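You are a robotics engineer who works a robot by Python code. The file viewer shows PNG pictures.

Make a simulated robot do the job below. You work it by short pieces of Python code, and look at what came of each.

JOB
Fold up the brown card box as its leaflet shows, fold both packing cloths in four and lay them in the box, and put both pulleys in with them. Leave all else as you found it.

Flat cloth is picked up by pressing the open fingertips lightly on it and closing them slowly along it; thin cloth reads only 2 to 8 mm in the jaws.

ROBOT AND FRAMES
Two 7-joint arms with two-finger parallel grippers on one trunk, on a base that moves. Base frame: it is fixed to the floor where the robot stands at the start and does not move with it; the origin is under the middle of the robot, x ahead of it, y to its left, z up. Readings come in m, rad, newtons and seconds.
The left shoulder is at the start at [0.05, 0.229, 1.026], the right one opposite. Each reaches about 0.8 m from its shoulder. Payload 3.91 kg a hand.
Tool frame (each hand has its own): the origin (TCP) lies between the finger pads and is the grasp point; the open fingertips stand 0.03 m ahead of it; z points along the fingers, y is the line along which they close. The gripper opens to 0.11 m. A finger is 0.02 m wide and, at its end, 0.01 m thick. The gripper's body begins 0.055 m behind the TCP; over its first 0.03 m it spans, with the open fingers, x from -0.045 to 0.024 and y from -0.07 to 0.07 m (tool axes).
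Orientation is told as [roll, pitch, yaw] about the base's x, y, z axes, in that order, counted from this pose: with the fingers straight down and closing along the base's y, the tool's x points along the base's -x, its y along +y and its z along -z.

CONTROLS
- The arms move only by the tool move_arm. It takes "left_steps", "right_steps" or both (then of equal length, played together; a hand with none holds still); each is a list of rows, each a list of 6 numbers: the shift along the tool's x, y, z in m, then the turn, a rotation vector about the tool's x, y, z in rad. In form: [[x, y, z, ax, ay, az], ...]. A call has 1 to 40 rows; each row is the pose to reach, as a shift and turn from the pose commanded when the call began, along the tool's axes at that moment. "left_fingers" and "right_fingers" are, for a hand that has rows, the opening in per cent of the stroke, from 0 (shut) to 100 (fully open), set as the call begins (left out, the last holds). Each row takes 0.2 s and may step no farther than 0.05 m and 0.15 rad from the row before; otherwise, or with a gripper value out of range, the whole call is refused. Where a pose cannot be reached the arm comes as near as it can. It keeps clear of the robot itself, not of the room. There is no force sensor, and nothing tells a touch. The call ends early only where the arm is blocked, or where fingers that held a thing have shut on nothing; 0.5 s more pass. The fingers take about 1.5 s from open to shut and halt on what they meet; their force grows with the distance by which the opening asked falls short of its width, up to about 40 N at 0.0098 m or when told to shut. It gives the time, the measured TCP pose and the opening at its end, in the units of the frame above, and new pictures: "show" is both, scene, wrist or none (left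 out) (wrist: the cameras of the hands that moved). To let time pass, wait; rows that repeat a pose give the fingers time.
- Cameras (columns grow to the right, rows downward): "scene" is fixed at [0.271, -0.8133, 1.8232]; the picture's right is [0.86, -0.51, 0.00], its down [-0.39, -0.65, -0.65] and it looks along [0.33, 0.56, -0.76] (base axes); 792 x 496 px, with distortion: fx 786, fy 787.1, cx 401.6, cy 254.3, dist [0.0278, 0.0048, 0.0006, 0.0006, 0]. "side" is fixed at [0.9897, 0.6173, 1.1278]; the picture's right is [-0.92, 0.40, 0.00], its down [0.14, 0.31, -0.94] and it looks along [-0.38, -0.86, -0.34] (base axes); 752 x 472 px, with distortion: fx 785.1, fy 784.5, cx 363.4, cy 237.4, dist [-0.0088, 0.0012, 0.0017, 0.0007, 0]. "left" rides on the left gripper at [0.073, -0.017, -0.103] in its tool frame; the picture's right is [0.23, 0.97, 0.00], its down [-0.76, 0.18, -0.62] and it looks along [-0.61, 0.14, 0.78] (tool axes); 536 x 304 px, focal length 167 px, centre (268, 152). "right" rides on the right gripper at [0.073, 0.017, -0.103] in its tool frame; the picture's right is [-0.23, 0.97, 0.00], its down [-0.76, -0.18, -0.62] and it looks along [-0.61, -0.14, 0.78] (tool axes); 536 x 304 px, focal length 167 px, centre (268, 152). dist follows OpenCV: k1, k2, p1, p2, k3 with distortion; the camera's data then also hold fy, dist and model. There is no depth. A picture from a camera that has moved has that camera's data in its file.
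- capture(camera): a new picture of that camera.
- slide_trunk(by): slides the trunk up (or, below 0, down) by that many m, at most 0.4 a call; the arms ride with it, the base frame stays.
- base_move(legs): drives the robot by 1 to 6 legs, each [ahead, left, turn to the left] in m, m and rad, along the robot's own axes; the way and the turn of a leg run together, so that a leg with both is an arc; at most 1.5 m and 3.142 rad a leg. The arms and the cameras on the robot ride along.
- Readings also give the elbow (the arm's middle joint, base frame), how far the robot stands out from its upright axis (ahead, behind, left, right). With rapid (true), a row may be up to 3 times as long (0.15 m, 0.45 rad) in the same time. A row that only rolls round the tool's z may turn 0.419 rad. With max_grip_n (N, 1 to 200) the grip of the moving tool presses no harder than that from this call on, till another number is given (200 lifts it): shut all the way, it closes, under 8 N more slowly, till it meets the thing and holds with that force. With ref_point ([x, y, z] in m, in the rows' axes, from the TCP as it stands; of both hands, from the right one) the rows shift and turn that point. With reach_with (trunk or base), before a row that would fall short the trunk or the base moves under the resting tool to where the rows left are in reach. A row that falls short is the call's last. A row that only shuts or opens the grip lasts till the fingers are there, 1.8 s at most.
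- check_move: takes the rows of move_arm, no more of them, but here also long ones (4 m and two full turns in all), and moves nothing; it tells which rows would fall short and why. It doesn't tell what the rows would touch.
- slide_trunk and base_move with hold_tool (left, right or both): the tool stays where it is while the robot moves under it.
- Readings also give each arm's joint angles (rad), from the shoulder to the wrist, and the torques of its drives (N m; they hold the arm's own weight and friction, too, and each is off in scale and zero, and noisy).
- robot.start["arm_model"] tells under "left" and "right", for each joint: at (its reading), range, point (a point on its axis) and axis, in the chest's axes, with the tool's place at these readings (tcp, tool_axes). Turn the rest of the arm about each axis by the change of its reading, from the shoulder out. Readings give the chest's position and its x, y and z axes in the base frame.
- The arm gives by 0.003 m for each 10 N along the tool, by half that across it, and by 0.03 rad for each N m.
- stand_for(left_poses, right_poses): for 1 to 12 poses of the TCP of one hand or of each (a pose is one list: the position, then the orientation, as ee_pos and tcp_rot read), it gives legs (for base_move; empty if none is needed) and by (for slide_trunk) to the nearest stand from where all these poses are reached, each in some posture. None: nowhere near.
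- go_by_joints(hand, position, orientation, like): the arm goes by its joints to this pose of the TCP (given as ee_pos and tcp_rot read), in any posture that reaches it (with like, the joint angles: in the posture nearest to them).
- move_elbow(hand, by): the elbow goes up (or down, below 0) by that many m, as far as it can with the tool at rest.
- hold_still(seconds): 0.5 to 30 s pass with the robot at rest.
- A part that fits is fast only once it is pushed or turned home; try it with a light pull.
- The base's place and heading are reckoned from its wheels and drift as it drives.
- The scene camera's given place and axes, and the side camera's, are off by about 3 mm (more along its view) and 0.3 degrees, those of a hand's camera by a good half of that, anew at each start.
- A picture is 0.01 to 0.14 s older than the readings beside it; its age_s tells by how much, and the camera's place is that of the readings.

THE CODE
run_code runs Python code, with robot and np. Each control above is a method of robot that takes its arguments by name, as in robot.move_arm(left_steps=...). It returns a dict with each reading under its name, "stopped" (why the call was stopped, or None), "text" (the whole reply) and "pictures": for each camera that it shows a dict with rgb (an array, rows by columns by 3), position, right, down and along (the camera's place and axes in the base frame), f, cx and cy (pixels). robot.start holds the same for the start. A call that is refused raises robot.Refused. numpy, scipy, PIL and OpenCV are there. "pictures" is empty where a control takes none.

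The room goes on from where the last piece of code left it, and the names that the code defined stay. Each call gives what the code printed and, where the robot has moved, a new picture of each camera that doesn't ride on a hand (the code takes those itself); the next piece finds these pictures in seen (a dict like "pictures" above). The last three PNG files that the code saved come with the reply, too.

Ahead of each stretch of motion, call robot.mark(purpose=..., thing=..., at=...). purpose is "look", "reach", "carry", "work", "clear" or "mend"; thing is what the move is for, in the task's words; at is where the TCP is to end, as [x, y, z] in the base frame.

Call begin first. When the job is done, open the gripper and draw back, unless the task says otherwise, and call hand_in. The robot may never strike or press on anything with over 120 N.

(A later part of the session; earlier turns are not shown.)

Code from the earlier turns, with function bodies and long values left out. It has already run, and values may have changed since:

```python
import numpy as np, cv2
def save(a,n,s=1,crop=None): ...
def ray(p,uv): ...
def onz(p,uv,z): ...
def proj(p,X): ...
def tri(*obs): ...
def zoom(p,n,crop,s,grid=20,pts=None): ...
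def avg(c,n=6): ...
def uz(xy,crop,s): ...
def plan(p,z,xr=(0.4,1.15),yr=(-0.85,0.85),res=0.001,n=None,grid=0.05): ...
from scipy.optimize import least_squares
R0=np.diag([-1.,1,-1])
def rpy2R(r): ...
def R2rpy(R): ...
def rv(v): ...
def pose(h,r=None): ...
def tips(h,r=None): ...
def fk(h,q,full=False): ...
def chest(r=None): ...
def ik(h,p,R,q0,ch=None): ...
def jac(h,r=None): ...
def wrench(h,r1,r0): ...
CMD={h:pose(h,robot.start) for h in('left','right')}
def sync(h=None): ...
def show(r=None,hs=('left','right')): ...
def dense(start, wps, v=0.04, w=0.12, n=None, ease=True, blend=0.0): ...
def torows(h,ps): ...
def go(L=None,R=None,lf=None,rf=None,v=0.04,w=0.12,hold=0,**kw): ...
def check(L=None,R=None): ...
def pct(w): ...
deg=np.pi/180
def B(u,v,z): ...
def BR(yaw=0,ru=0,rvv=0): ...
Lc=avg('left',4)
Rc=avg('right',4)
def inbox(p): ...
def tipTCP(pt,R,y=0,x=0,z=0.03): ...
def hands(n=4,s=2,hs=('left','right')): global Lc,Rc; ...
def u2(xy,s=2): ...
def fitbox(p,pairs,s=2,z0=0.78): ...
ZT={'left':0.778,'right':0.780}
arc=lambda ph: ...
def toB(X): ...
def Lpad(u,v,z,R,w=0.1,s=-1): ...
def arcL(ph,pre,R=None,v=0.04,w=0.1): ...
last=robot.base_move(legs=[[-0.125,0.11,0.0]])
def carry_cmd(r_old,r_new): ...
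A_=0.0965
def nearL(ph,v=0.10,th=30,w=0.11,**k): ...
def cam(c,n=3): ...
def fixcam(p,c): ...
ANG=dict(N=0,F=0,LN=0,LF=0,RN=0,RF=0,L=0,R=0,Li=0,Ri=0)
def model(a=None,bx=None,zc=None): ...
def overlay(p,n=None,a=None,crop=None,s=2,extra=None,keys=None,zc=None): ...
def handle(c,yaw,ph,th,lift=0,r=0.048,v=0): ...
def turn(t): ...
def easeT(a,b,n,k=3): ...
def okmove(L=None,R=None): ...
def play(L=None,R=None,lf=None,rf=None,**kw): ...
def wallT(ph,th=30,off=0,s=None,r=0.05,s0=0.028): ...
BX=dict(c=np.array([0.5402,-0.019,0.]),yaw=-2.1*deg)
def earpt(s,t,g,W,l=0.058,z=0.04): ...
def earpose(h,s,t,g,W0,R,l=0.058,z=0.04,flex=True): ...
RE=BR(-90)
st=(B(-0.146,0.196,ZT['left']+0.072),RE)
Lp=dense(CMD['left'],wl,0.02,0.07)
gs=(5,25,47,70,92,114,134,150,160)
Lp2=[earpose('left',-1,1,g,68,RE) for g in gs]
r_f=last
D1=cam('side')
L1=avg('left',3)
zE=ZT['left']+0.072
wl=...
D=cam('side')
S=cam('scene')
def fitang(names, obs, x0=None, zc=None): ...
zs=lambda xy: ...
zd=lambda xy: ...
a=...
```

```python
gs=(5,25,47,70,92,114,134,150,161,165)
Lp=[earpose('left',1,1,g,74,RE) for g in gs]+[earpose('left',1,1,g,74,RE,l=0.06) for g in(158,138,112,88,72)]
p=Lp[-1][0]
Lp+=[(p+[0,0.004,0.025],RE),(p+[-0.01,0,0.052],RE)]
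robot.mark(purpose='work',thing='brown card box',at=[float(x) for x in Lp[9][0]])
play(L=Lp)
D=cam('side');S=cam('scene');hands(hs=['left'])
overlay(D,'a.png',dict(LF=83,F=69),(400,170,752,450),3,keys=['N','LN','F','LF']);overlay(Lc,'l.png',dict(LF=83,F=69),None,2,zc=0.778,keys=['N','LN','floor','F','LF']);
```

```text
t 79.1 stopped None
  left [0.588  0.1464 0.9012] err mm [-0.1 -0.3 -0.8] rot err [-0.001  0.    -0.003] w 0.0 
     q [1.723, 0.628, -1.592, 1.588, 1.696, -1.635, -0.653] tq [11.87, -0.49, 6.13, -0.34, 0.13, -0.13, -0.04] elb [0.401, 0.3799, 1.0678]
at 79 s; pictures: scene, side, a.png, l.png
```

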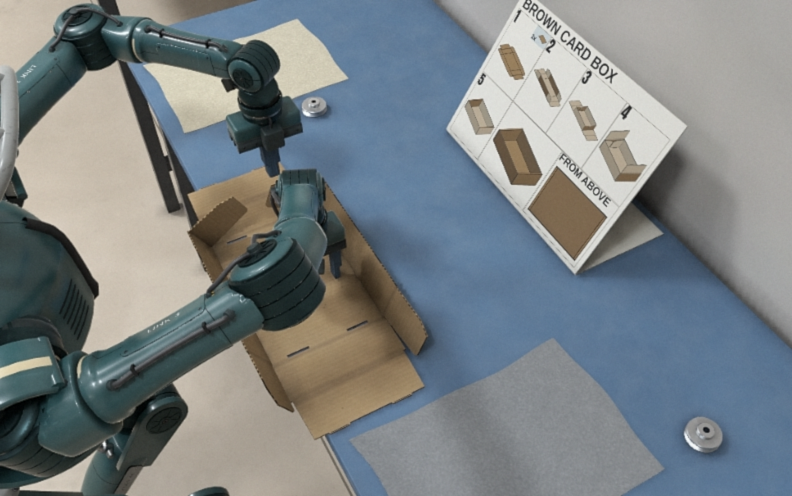

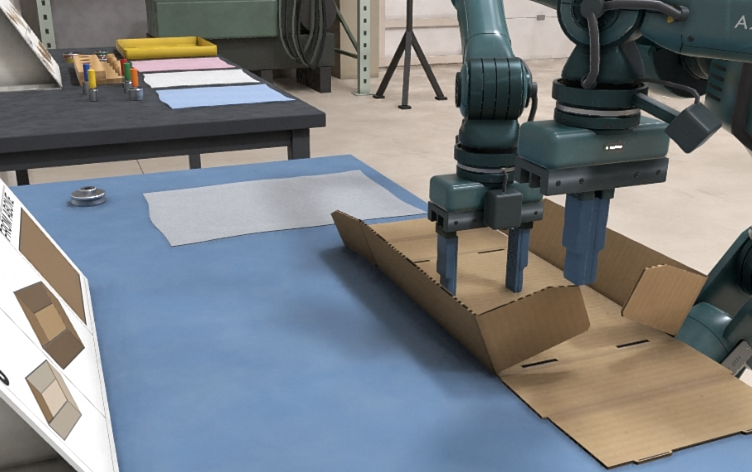

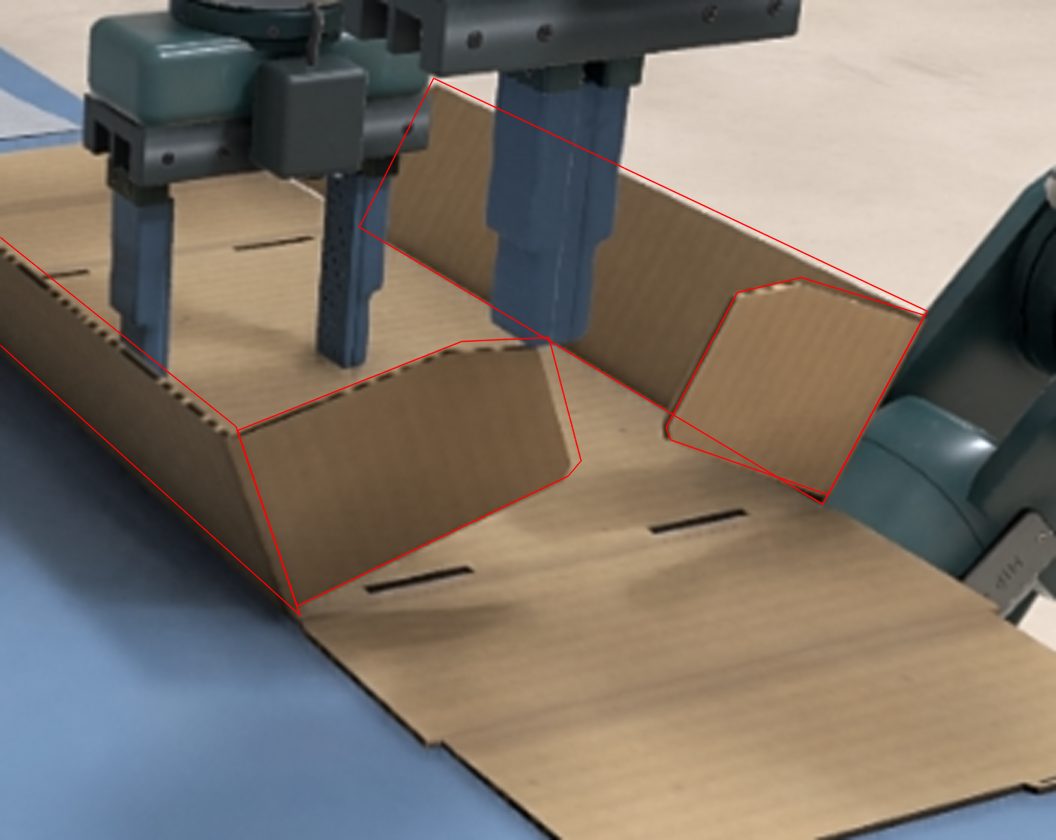

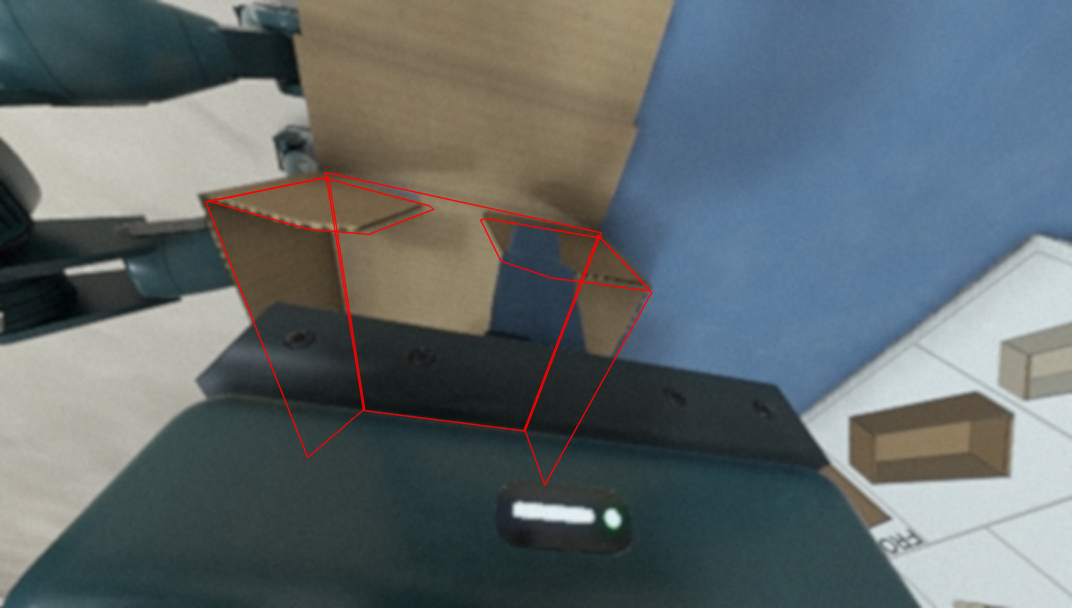

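```python
ANG.update(N=62,F=68,LF=83)
q0=np.array(last['right_joint angles'])
zR=ZT['right']+0.072
def dirR(az,th,roll=0):
    # tool pointing along horizontal heading az (deg, box frame), slanted th from straight down; tool +y points up-and-forward at roll 0
    return rv([0,0,BX['yaw']+az*deg])@rv([0,-th*deg,0])@rv([0,0,(-90+roll)*deg])@R0
for nm,p,R in [('farstart',B(.15,-.196,zR),BR(90)),('farend',B(.084,-.087,zR),BR(90)),('nearstart90',B(-.15,-.196,zR),BR(90)),('nearstart180',B(-.15,-.196,zR),BR(180)),('nearstart135',B(-.15,-.196,zR),BR(135)),('holdears',B(0,-.146,0.875),BR(90)),
   ('hook',B(-.10,-.205,0.79),dirR(45,45,180)),('hook top',B(-.10,-.165,0.85),dirR(45,45,180)),('hook30',B(-.10,-.205,0.79),dirR(40,35,180))]:
    q,e,er=ik('right',p,R,q0);print(nm,q.round(2),round(e,4),round(er,3))
q0=np.array(last['left_joint angles'])
for nm,p,R in [('hook',B(-.10,.205,0.79),dirR(-45,45)),('hook top',B(-.10,.165,0.85),dirR(-45,45)),('hook30',B(-.10,.205,0.79),dirR(-40,35)),('roll60',B(0,.24,0.84),dirR(-90,60)),('roll60b',B(0,.24,0.84),dirR(-90,60,180)),('roll0',B(0,.13,0.83),dirR(-90,0))]:
    q,e,er=ik('left',p,R,q0);print(nm,q.round(2),round(e,4),round(er,3))
```

```text
farstart [ 1.89  0.42 -2.17  1.11 -1.09  1.31  2.15] 0.0 0.0
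farend [ 1.96  0.3  -2.15  1.38 -1.09  1.23  2.5 ] 0.0 0.0
nearstart90 [ 2.34  0.87 -2.35  2.46 -1.36  1.13  2.97] 0.0 0.0
nearstart180 [ 2.22  0.93 -2.21  2.46 -1.4   1.23  1.42] 0.0 0.0
nearstart135 [ 2.27  0.91 -2.27  2.46 -1.38  1.19  2.19] 0.0 0.0
holdears [ 2.16  0.57 -2.22  1.84 -1.14  1.18  2.64] 0.0 0.0
hook [ 1.72  1.5  -2.24  2.49 -2.41  0.53  2.17] 0.0036 0.014
hook top [ 1.43  1.37 -1.64  2.49 -2.02  0.75  2.06] 0.0204 0.085
hook30 [ 1.76  1.37 -2.18  2.49 -2.26  0.78  2.26] 0.0062 0.023
hook [ 1.39  1.47 -1.86  2.43  0.95 -0.53 -1.22] 0.0 0.0
hook top [ 1.64  1.36 -1.86  2.49  1.11 -0.69 -1.11] 0.0064 0.027
hook30 [ 1.43  1.38 -1.8   2.44  0.99 -0.8  -1.07] 0.0 0.0
roll60 [ 0.94  1.1  -1.02  1.58  2.33 -1.25 -2.98] 0.0 0.0
roll60b [ 1.37  1.15 -1.6   1.58  2.57 -1.13  0.  ] 0.0 0.0
roll0 [ 1.6   0.61 -1.64  1.77  1.59 -1.51 -2.03] 0.0 0.0
at 79 s; pictures: none, as the robot has not moved
```

```python
robot.mark(purpose='clear',thing='brown card box',at=[0.5624,-0.039,0.895])
last=robot.slide_trunk(by=0.09);sync();show();print(last['chest position'],last['trunk travel left (down, up)'])
RH=BR(-90)
wl=[(B(0.01,0.085,0.93),RH),(B(0,0.065,0.83),RH)]
wr=[(B(0.06,-0.08,0.905),BR(90)),(B(0.14,-0.19,0.90),BR(90)),(B(0.152,-0.196,0.88),BR(90)),(B(0.152,-0.196,zR),BR(90))]
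Lp=dense(CMD['left'],wl,0.035,n=9)+[(B(0,0.065,z),RH) for z in(0.816,0.807,0.802)]
Rp=dense(CMD['right'],wr,0.035,n=12)
robot.mark(purpose='reach',thing='brown card box',at=[float(x) for x in wr[-1][0]])
play(Lp,Rp,lf=pct(0.06),rf=0)
D=cam('side');hands()
overlay(Rc,'r.png',None,None,2,zc=0.781)
overlay(D,'a.png',None,(300,150,752,450),3);
```

```text
t 80.7 stopped None
  left [0.589  0.1465 0.9892] err mm [0. 0. 0.] rot err [0. 0. 0.] w 0.0 
     q [1.719, 0.628, -1.592, 1.59, 1.695, -1.635, -0.653] tq [13.44, 0.2, 6.71, -0.85, 0.15, -0.14, -0.02] elb [0.4011, 0.38, 1.1578]
  right [ 0.5626 -0.0394  0.8873] err mm [0. 0. 0.] rot err [0. 0. 0.] w 0.0696 
     q [1.929, 0.155, -2.192, 1.538, -1.147, 1.056, 2.775] tq [15.86, 0.98, 3.46, -2.33, 0.04, 0.16, -0.08] elb [0.4389, -0.2761, 1.217]
[0.0943, -0.0173, 1.1199] [-0.338, 0.165]
t 84.1 stopped None
  left [0.5428 0.0452 0.8102] err mm [ 0.2 -0.8  8.2] rot err [ 0.     0.    -0.004] w 0.0596 
     q [1.429, 0.393, -1.765, 1.614, 1.428, -1.332, -0.365] tq [8.03, -0.36, 2.2, 0.72, -0.28, 0.89, 0.04] elb [0.4319, 0.3139, 1.0729]
  right [ 0.686  -0.2202  0.8541] err mm [1.1 0.2 2.1] rot err [-0.    -0.004  0.006] w 0.0 
     q [1.712, 0.401, -2.161, 1.059, -1.171, 1.183, 2.147] tq [16.97, -0.88, 3.16, -2.53, 0.02, 0.17, -0.09] elb [0.437, -0.35, 1.1489]
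at 84 s; pictures: scene, side, l.png, r.png, a.png
```

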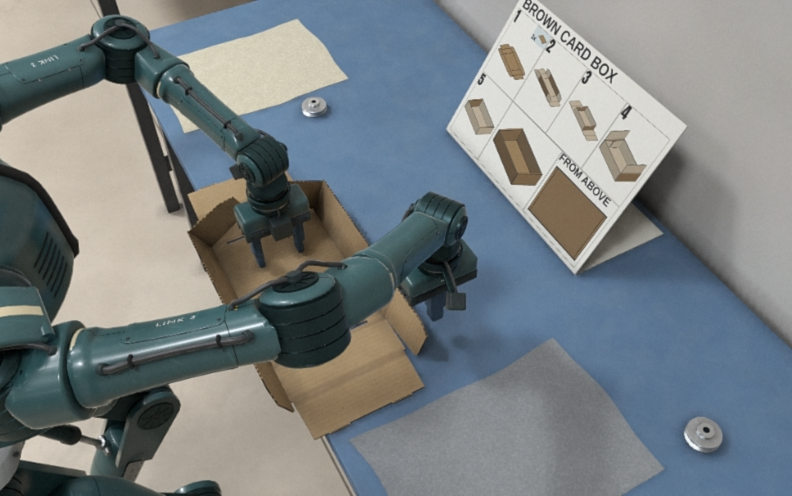

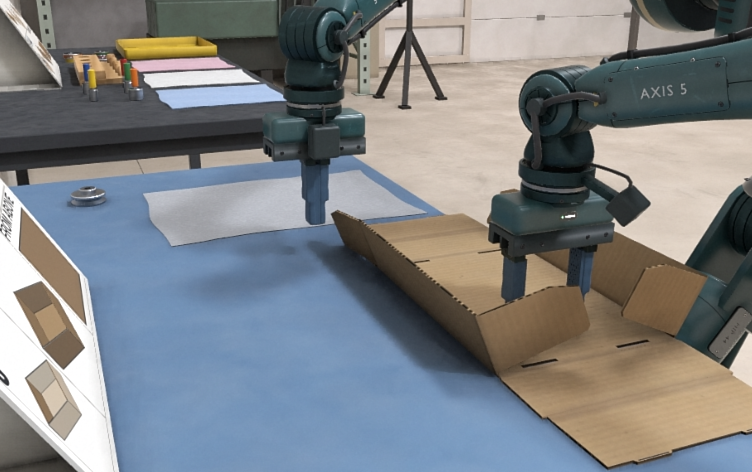

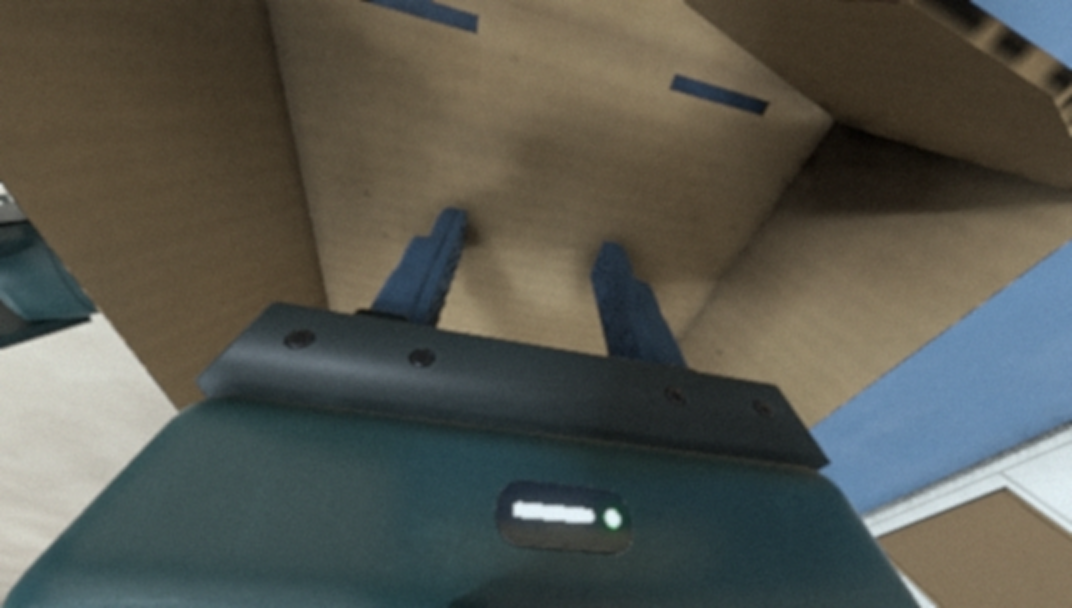

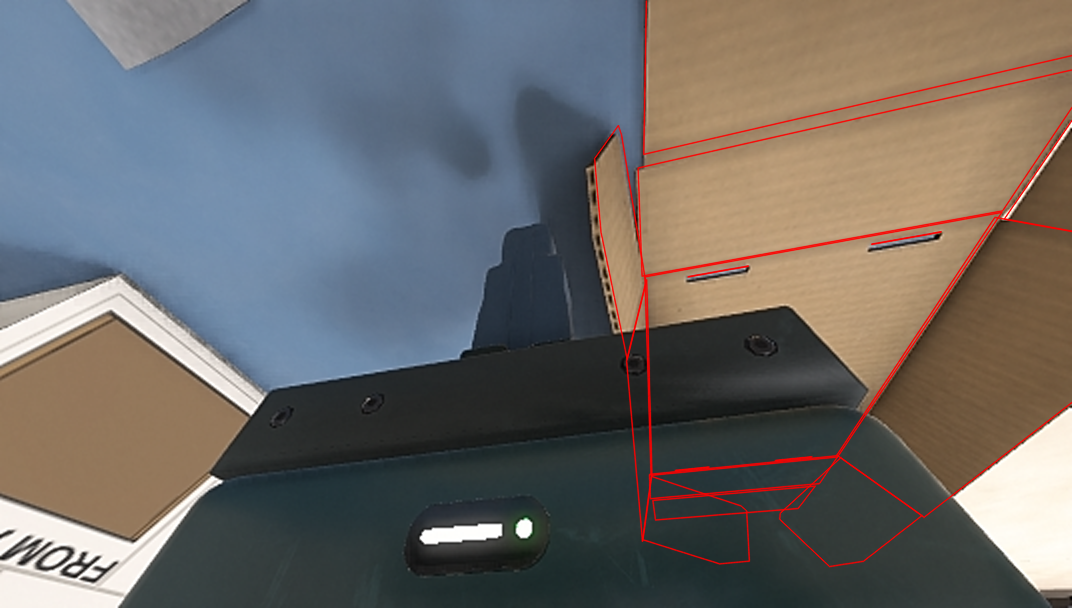

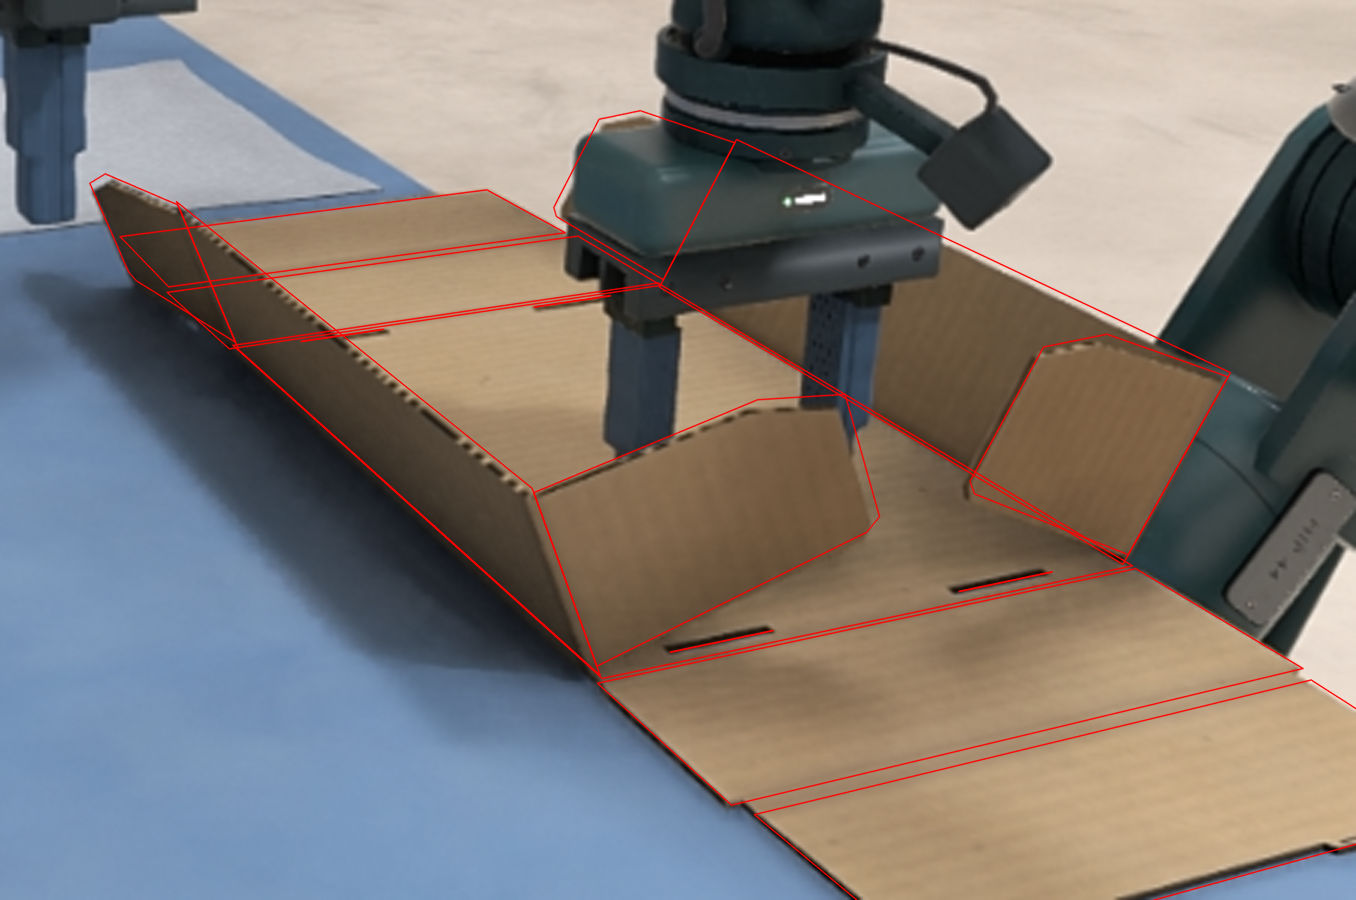

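```python
sync('right')
gs=(5,25,47,70,92,114,134,150,161,165)
R9=BR(90)
Rp=[earpose('right',1,-1,g,73,R9) for g in gs]+[earpose('right',1,-1,g,73,R9,l=0.06) for g in(158,138,112,88,72)]
R18=BR(180)
wr=[(B(0.02,-0.19,zR+0.012),BR(100)),(B(-0.06,-0.198,zR+0.043),BR(135)),(B(-0.135,-0.198,zR+0.043),BR(168)),(B(-0.155,-0.196,zR+0.025),BR(177)),(B(-0.155,-0.196,zR),R18)]
Rp+=dense(Rp[-1],wr,0.03,0.14)
print(len(Rp))
robot.mark(purpose='work',thing='brown card box',at=[float(x) for x in Rp[9][0]])
play(R=Rp)
D=cam('side');S=cam('scene');hands(hs=['right'])
overlay(Rc,'r.png',dict(RF=83),None,2,zc=0.781)
overlay(D,'a.png',dict(RF=83),(300,150,600,300),4);
```

```text
30
t 90.5 stopped None
  right [ 0.3778 -0.2082  0.8525] err mm [-0.3  1.   0.5] rot err [-0.002  0.    -0.005] w 0.0 
     q [1.827, 0.929, -2.189, 2.438, -1.789, 1.194, 1.552] tq [8.84, -1.02, 2.73, 1.22, -0.09, -0.07, -0.09] elb [0.342, -0.4831, 1.1571]
at 90 s; pictures: scene, side, r.png, a.png
```

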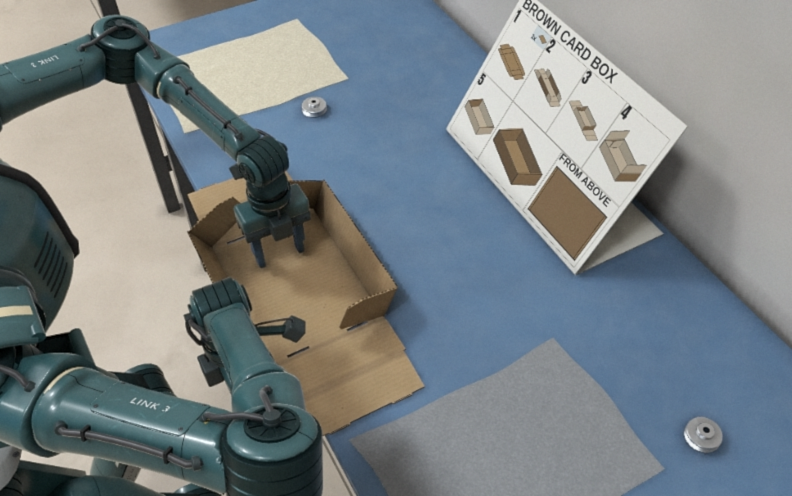

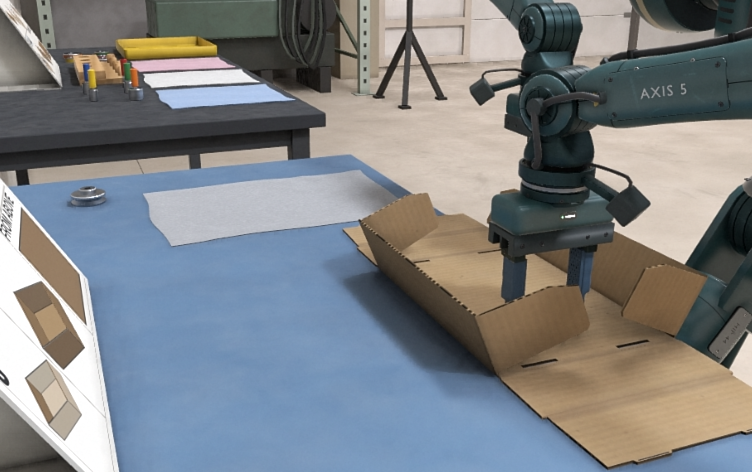

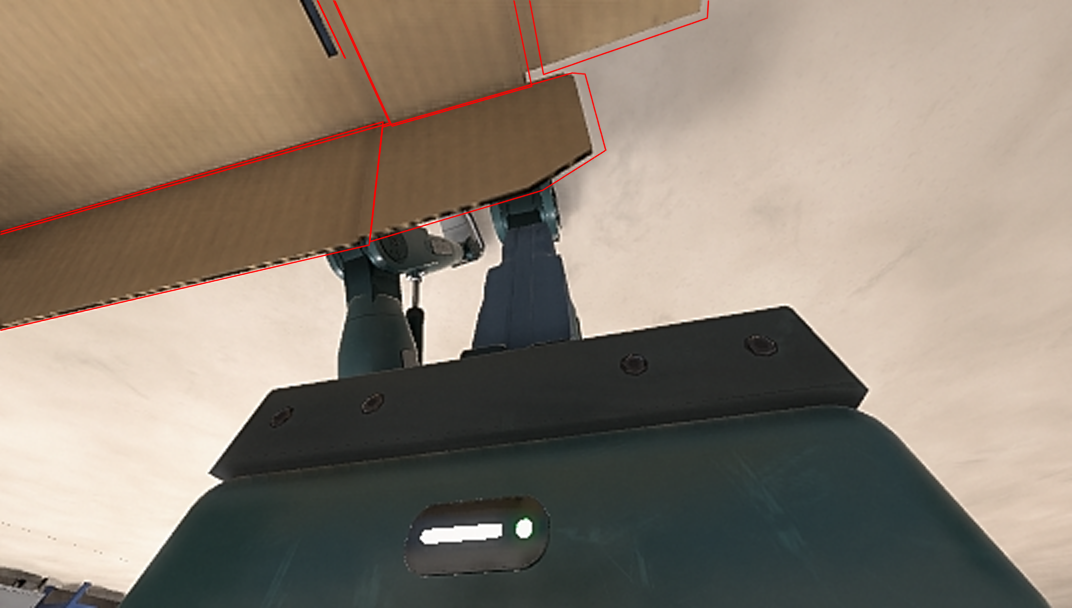

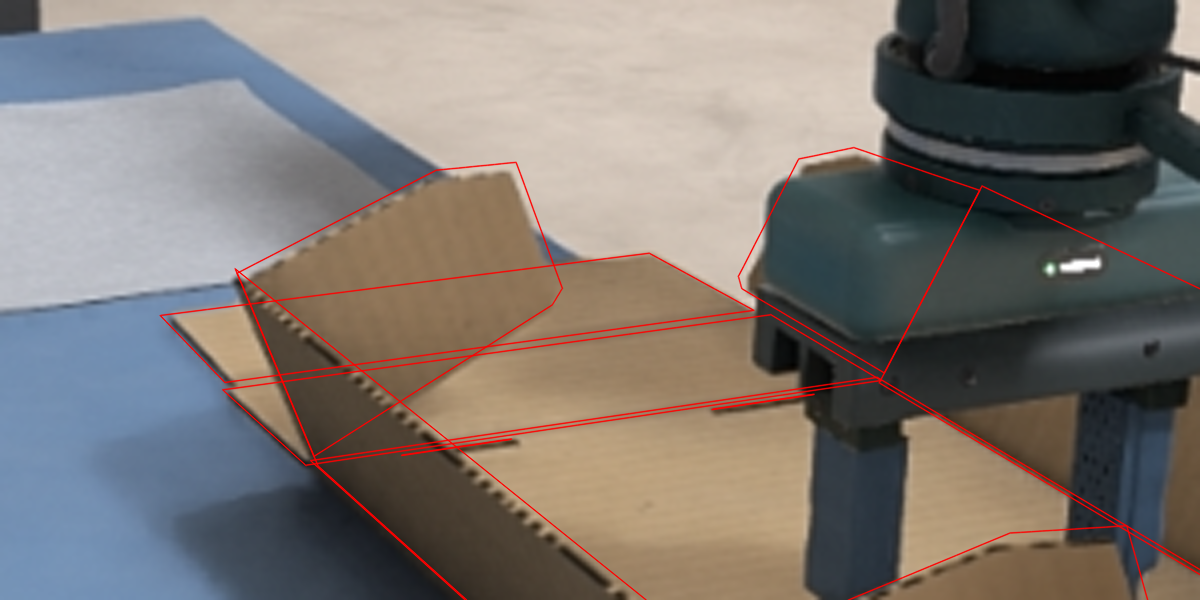

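```python
Rp=[earpose('right',-1,-1,g,67,R18) for g in (-8,)+gs]+[earpose('right',-1,-1,g,67,R18,l=0.06) for g in(158,138,112,88,72)]
robot.mark(purpose='work',thing='brown card box',at=[float(x) for x in Rp[10][0]])
play(R=Rp)
D=cam('side');S=cam('scene');hands(hs=['right'])
ANG.update(RF=83,RN=83,F=67)
overlay(Rc,'r.png',None,None,2,zc=0.781)
overlay(S,'a.png',None,(220,250,450,450),4);
for v in(-0.19,-0.15,0.15,0.19):
    X=B(-0.097,v,0);print(v,'overhang',0.4675+0.032*X[1]-X[0])
```

```text
t 94.1 stopped None
  right [ 0.4801 -0.1839  0.8518] err mm [ 0.7  0.7 -0.2] rot err [ 0.     0.    -0.005] w 0.0 
     q [1.796, 0.745, -2.103, 2.058, -1.597, 1.161, 1.323] tq [12.05, -1.09, 3.83, -0.15, 0.01, 0.1, -0.02] elb [0.3831, -0.442, 1.1608]
-0.19 overhang 0.024626984288426246
-0.15 overhang 0.02444037628420076
0.15 overhang 0.023040816252508978
0.19 overhang 0.022854208248283325
at 94 s; pictures: scene, side, r.png, a.png
```

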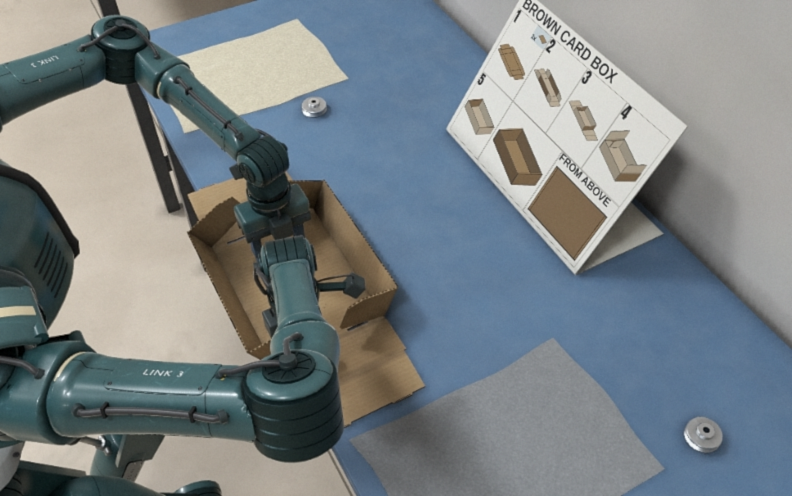

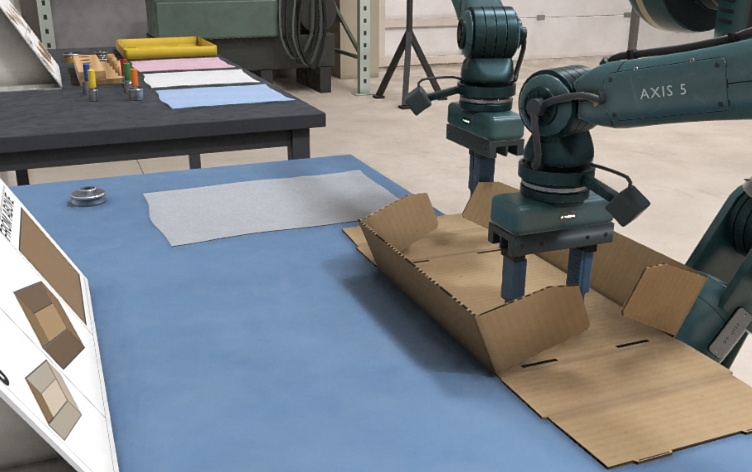

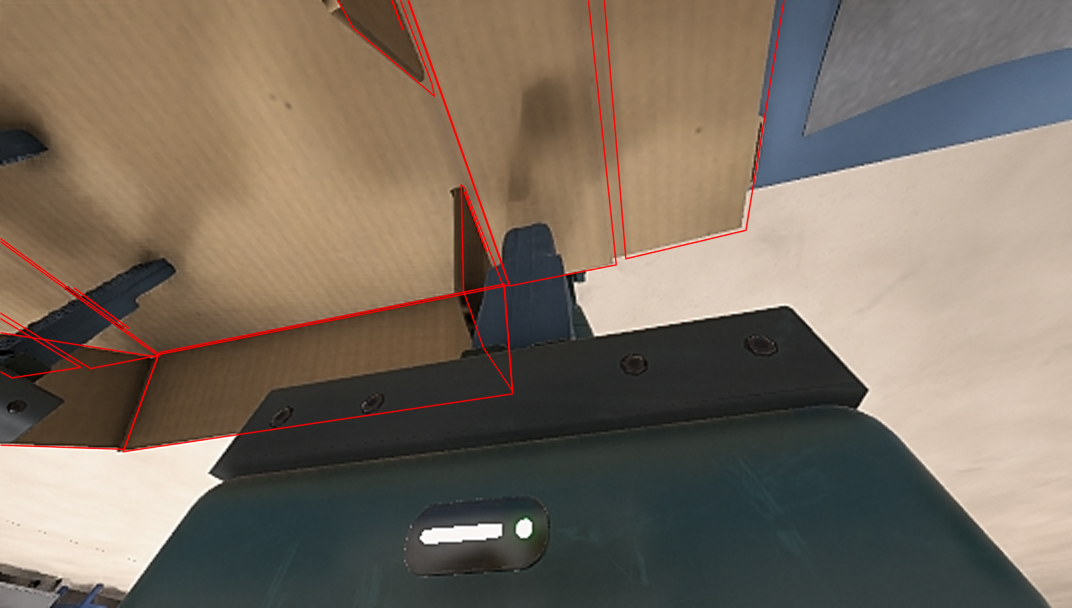

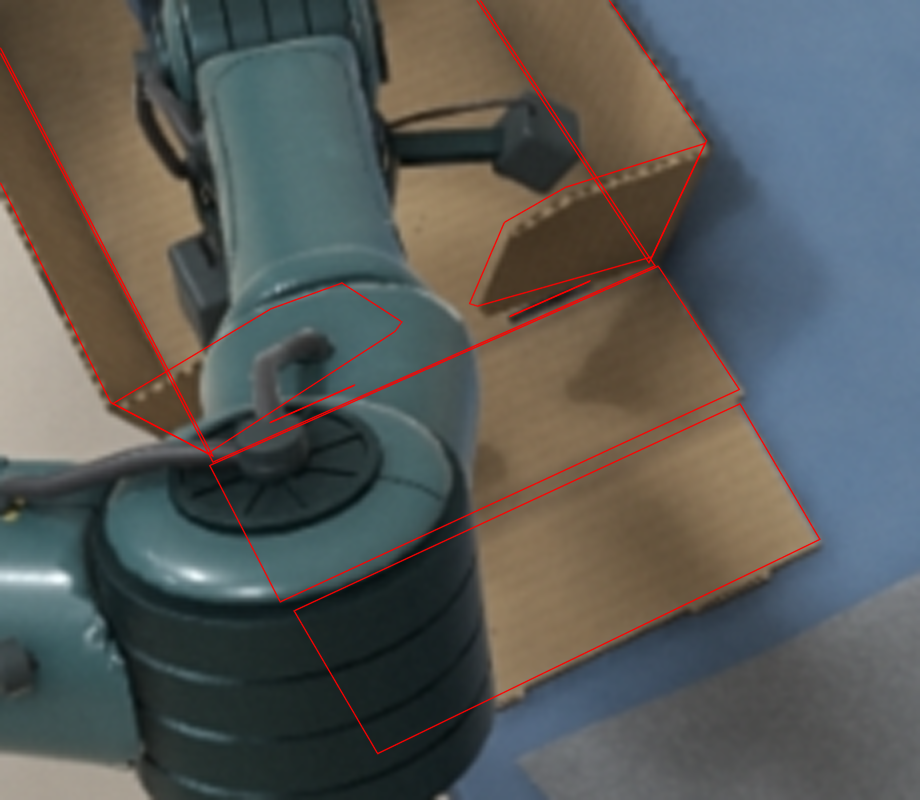

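```python
for q in[(752,190),(1070,121),(743,226),(612,262)]:print(toB(onz(Rc,u2(q),0.7805)).round(4))
def fingerpts(R,w=0):
    g=[]
    for sgn in(-1,1):
      for z in np.linspace(0,-0.08,41):
        t=0.010 if z>-0.024 else 0.0135
        for x in np.linspace(-.01,.01,5):
            for y in(0,t): g.append([x,sgn*(w/2+y),z])
    return np.array(g)@R.T      # from the tip's middle
def hookpose(h,t,f,R,ut=None,rt=None,gap=0):
    Rb=rv([0,0,-BX['yaw']])@R;G=fingerpts(Rb);fr=f*deg
    e=np.array([0,t*np.cos(fr),np.sin(fr)]);m=np.array([0,t*np.sin(fr),-np.cos(fr)])
    ut=np.interp(f,[22,55],[-0.092,-0.062]) if ut is None else ut
    rt=np.interp(f,[0,25,55],[0.038,0.04,0.05]) if rt is None else rt
    sel=G[:,0]+ut>=-0.0965
    k=0.00125+gap-(G[sel]@m).min()
    T=np.array([ut,t*0.1385,0])+e*rt+m*k
    return tipTCP(B(T[0],T[1],ZT[h]+0.00125+T[2]),R),R
RK=dirR(45,45,180)
for f in(0,10,22,35,45,55,70,90):
    p,R=hookpose('right',-1,f,RK);tp=toB(p+R@[0,0,.03]);G=fingerpts(rv([0,0,-BX['yaw']])@R)+tp
    print(f,tp.round(4),'max u of points below table top',G[G[:,2]<0.781][:,0].max().round(4) if (G[:,2]<0.781).any() else None)
p0,_=hookpose('right',-1,0,RK,gap=0.004)
wr=[(B(-0.10,-0.20,0.85),dirR(60,20,180+20)),(p0-RK[:,2]*0.05+[-0.008,0,0],RK),(p0,RK)]
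Rp=dense(CMD['right'],wr,0.03,0.12);Rq=[hookpose('right',-1,f,RK) for f in(0,9,20,32,45,58,70,81,88,90)]
print(len(Rp),okmove(None,Rp+Rq))
```

```text
[-0.0682 -0.2806  0.7805]
[-0.0681 -0.4195  0.7805]
[-0.0887 -0.2789  0.7805]
[-0.0953 -0.2048  0.7805]
0 [-0.092  -0.1765  0.745 ] max u of points below table top -0.0799
10 [-0.092  -0.1824  0.7559] max u of points below table top -0.0799
22 [-0.092  -0.1854  0.7713] max u of points below table top -0.0799
35 [-0.0802 -0.1892  0.7845] max u of points below table top -0.0781
45 [-0.0711 -0.1892  0.7965] max u of points below table top None
55 [-0.062  -0.1819  0.8119] max u of points below table top None
70 [-0.062  -0.1697  0.8231] max u of points below table top None
90 [-0.062  -0.1518  0.8312] max u of points below table top None
14 (True, 'every row is in reach')
at 94 s; pictures: scene, side
```

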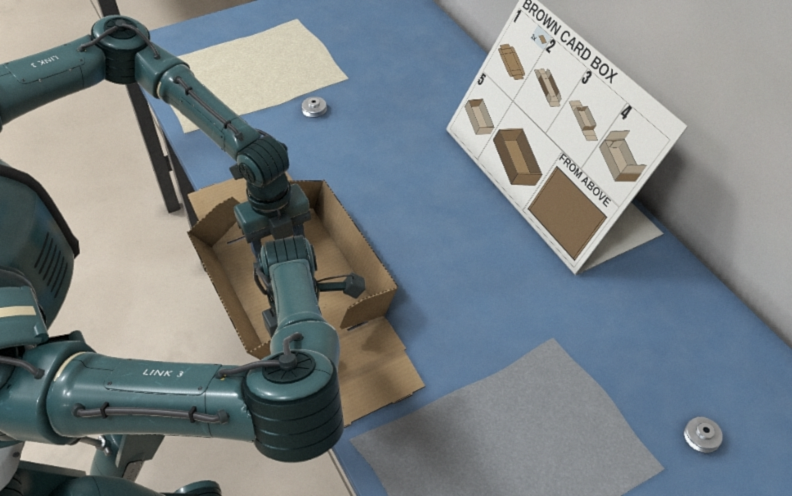

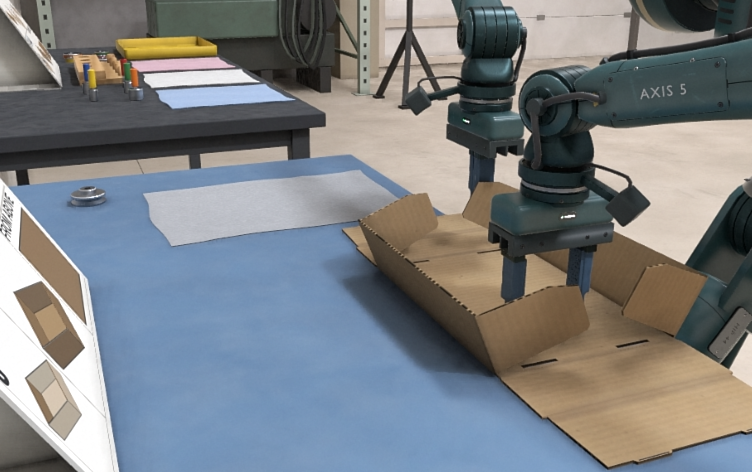

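```python
def hk(h,t,f,R,**k): return hookpose(h,t,f,R,ut=np.interp(f,[25,55],[-0.089,-0.062]),**k)
p0,_=hk('right',-1,0,RK,gap=0.004)
wr=[(B(-0.08,-0.195,0.853),dirR(80,6,180+10)),(B(-0.125,-0.205,0.845),dirR(58,24,180+8)),(p0-RK[:,2]*0.05+[-0.010,0,0],RK),(p0,RK)]
Rp=dense(CMD['right'],wr,0.03,0.13);Rq=[hk('right',-1,f,RK) for f in(0,8,18,30,43,56,68,79,86,89)]
robot.mark(purpose='work',thing='brown card box',at=[float(x) for x in Rq[-1][0]])
play(R=Rp+Rq)
D=cam('side');S=cam('scene');hands(hs=['right'])
overlay(Rc,'r.png',dict(R=89),None,2,zc=0.781)
overlay(D,'a.png',dict(R=89),(300,100,620,300),4);
```

```text
t 101.1 stopped None
  right [ 0.4567 -0.1852  0.8504] err mm [-0.4 -1.3 -1.8] rot err [-0.008  0.012 -0.002] w 0.0 
     q [0.079, 1.068, -0.517, 2.417, -2.396, 0.939, 1.845] tq [9.38, 2.54, 4.52, 6.09, -0.41, -3.26, 0.0] elb [0.177, -0.513, 0.9631]
at 101 s; pictures: scene, side, r.png, a.png
```

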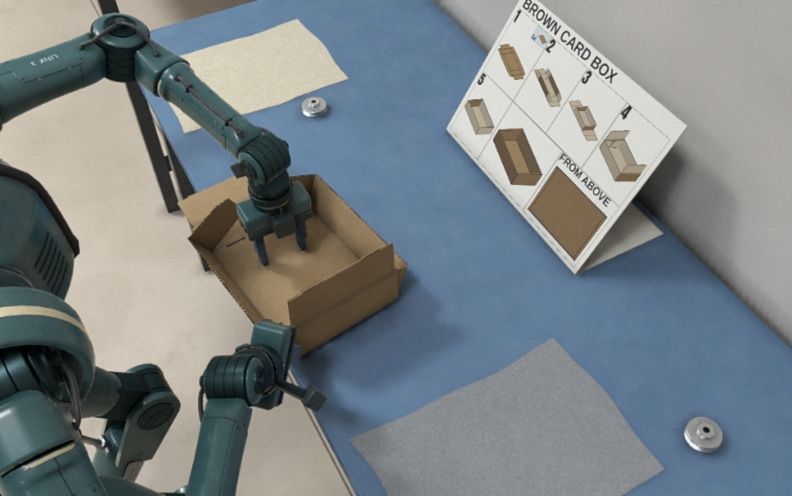

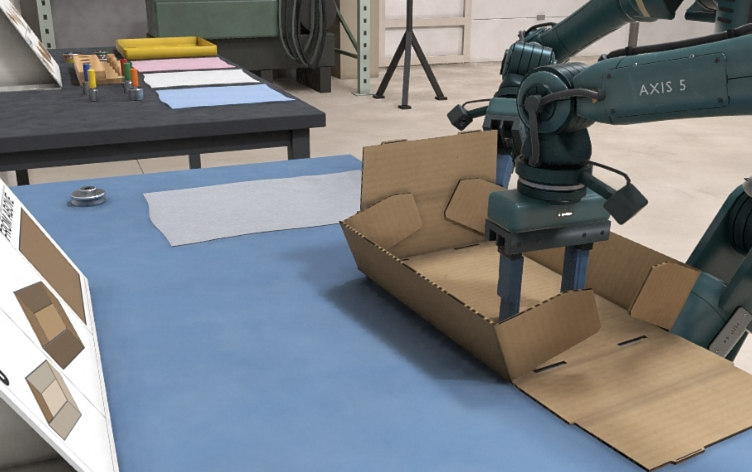

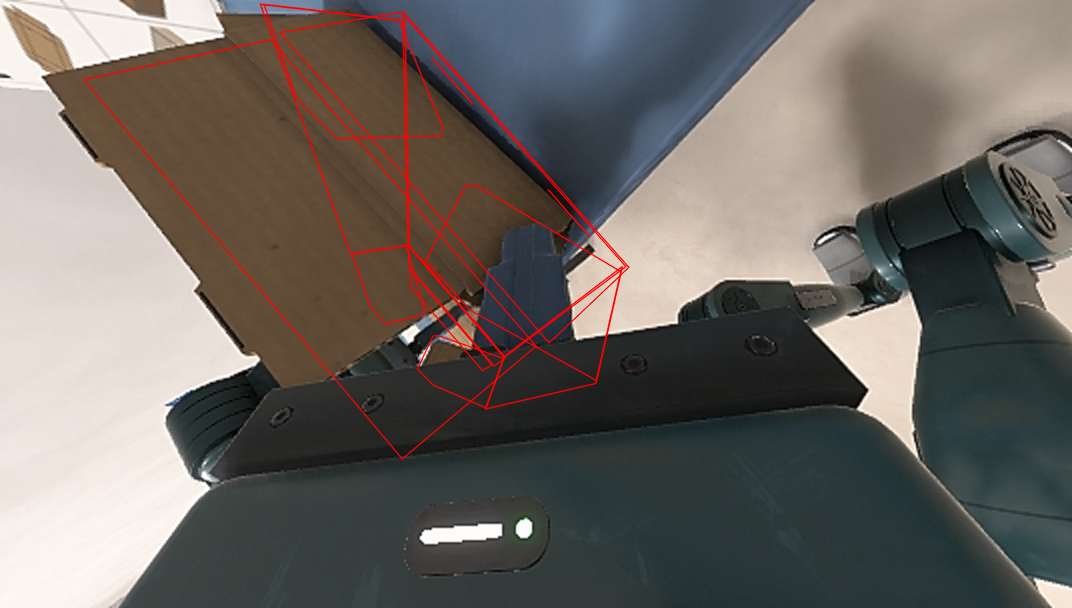

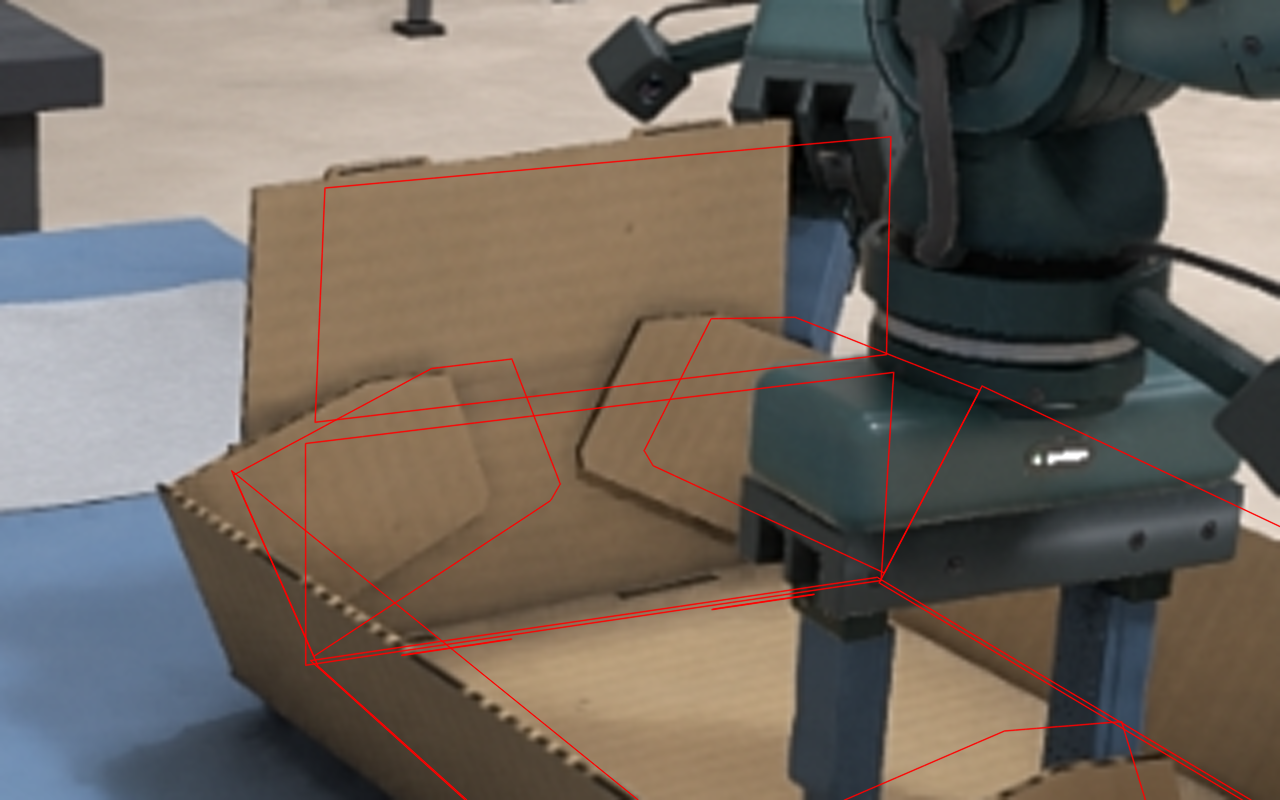

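```python
Rp=[hk('right',-1,f,RK) for f in(82,70,58,48)]
p=Rp[-1][0]
Rp+=[(p+[-0.02,-0.004,0.002],RK),(p+[-0.045,-0.004,0.014],RK),(p+[-0.058,0.0,0.04],dirR(42,40,180))]
robot.mark(purpose='clear',thing='brown card box',at=[float(x) for x in Rp[-1][0]])
play(R=Rp);show()
D=cam('side');S=cam('scene');hands()
zoom(D,'a.png',(320,120,752,472),3)
```

```text
Traceback (most recent call last):
  File "code46", line 6, in <module>
    play(R=Rp);show()
    ~~~~^^^^^^
  File "code34", line 14, in play
    if not ok: raise RuntimeError(t)
               ^^^^^^^^^^^^^^^^^^^^^
RuntimeError: right hand would fall short: row 7 (row 7: joint 4 at its end (1 is at the shoulder); short by 0.028 m and 0.087 rad; the last pose is in reach with the trunk moved by 0.05 m; with reach_with the robot looks for a place from which the rows are in reach)
at 101 s; pictures: scene, side
```

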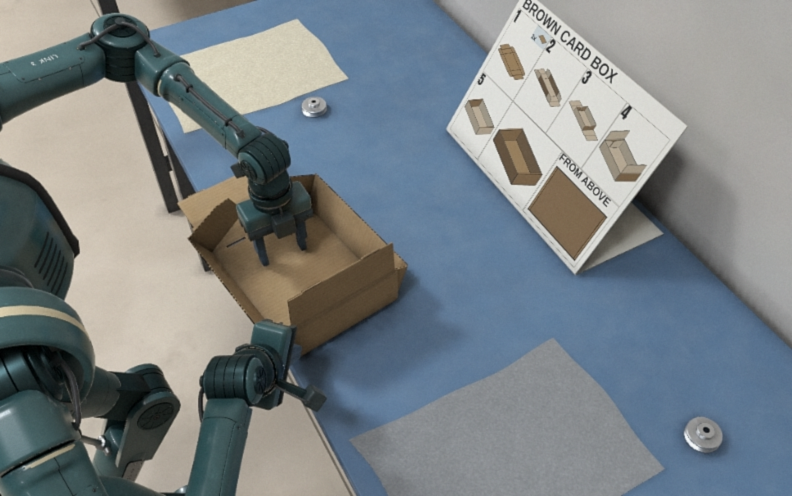

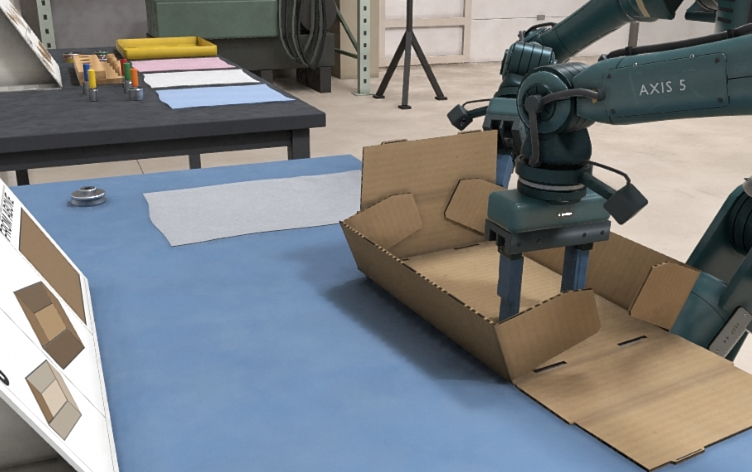

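```python
Rp=[hk('right',-1,f,RK) for f in(82,70,58,48)]
p=Rp[-1][0];tp=p+RK@[0,0,0.03]
for d,th,az in(([-0.015,-0.004,0.0],41,45),([-0.035,-0.004,0.004],34,43),([-0.048,-0.002,0.012],27,40),([-0.052,0.0,0.025],20,36)):
    R=dirR(az,th,180);Rp.append((tipTCP(tp+d,R),R))
print(okmove(None,Rp))
robot.mark(purpose='clear',thing='brown card box',at=[float(x) for x in Rp[-1][0]])
play(R=Rp);show()
D=cam('side');S=cam('scene');hands()
zoom(D,'a.png',(320,120,752,472),3)
```

```text
(False, 'right hand would fall short: row 7, 8 (row 7: joint 4 at its end (1 is at the shoulder); short by 0.005 m and 0.035 rad; the last pose is in reach with the trunk moved by 0.05 m; with reach_with the robot looks for a place from which the rows are in reach)')
Traceback (most recent call last):
  File "code47", line 8, in <module>
    play(R=Rp);show()
    ~~~~^^^^^^
  File "code34", line 14, in play
    if not ok: raise RuntimeError(t)
               ^^^^^^^^^^^^^^^^^^^^^
RuntimeError: right hand would fall short: row 7, 8 (row 7: joint 4 at its end (1 is at the shoulder); short by 0.005 m and 0.035 rad; the last pose is in reach with the trunk moved by 0.05 m; with reach_with the robot looks for a place from which the rows are in reach)
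at 101 s; pictures: scene, side
```

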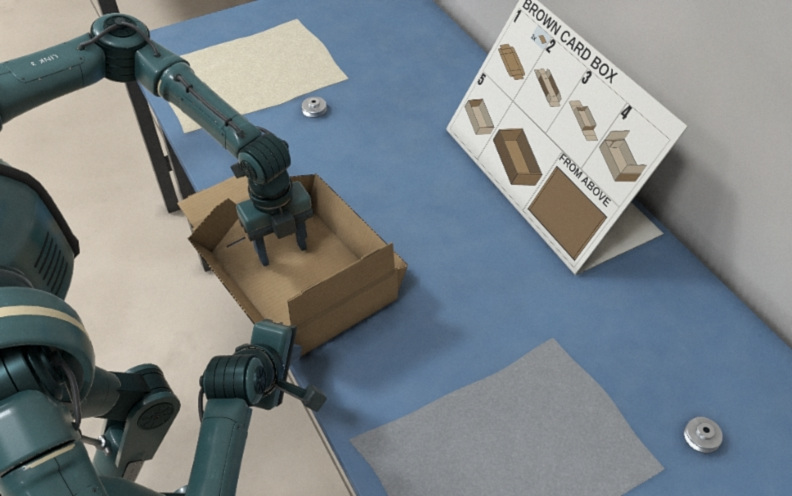

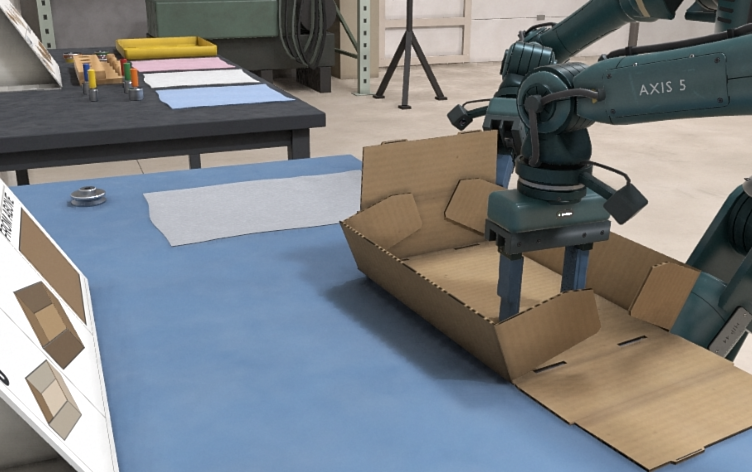

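```python
Rp=[hk('right',-1,f,RK) for f in(82,70,58,48)]
p=Rp[-1][0];tp=p+RK@[0,0,0.03]
for d,th,az in(([-0.014,-0.004,0.0],38,45),([-0.030,-0.004,0.002],31,44),([-0.040,-0.002,0.006],24,43),([-0.045,0.0,0.012],17,42),([-0.046,0.0,0.02],11,41)):
    R=dirR(az,th,180);Rp.append((tipTCP(tp+d,R),R))
print(okmove(None,Rp))
robot.mark(purpose='clear',thing='brown card box',at=[float(x) for x in Rp[-1][0]])
play(R=Rp);show()
D=cam('side');S=cam('scene');hands()
zoom(D,'a.png',(320,120,752,472),3)
```

```text
(True, 'every row is in reach')
t 103.3 stopped None
  right [ 0.4149 -0.2071  0.8507] err mm [0.3 0.6 0.2] rot err [-0.001  0.004 -0.002] w 0.0 
     q [0.433, 0.883, -0.663, 2.409, -2.166, 1.768, 1.99] tq [7.4, 3.17, 3.01, 3.09, -0.01, -0.27, -0.07] elb [0.248, -0.477, 0.938]
t 103.3 stopped None
  left [0.5452 0.0449 0.8102] err mm [ 2.6 -1.1  8.2] rot err [-0.    -0.002  0.003] w 0.0592 
     q [1.436, 0.389, -1.772, 1.609, 1.431, -1.325, -0.361] tq [6.69, -0.55, 0.95, 1.98, 0.66, 0.19, -0.1] elb [0.433, 0.3129, 1.075]
  right [ 0.4149 -0.2071  0.8507] err mm [0.3 0.6 0.2] rot err [-0.001  0.004 -0.002] w 0.0 
     q [0.433, 0.883, -0.663, 2.409, -2.166, 1.768, 1.99] tq [7.4, 3.17, 3.01, 3.09, -0.01, -0.27, -0.07] elb [0.248, -0.477, 0.938]
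at 103 s; pictures: scene, side, l.png, r.png, a.png
```

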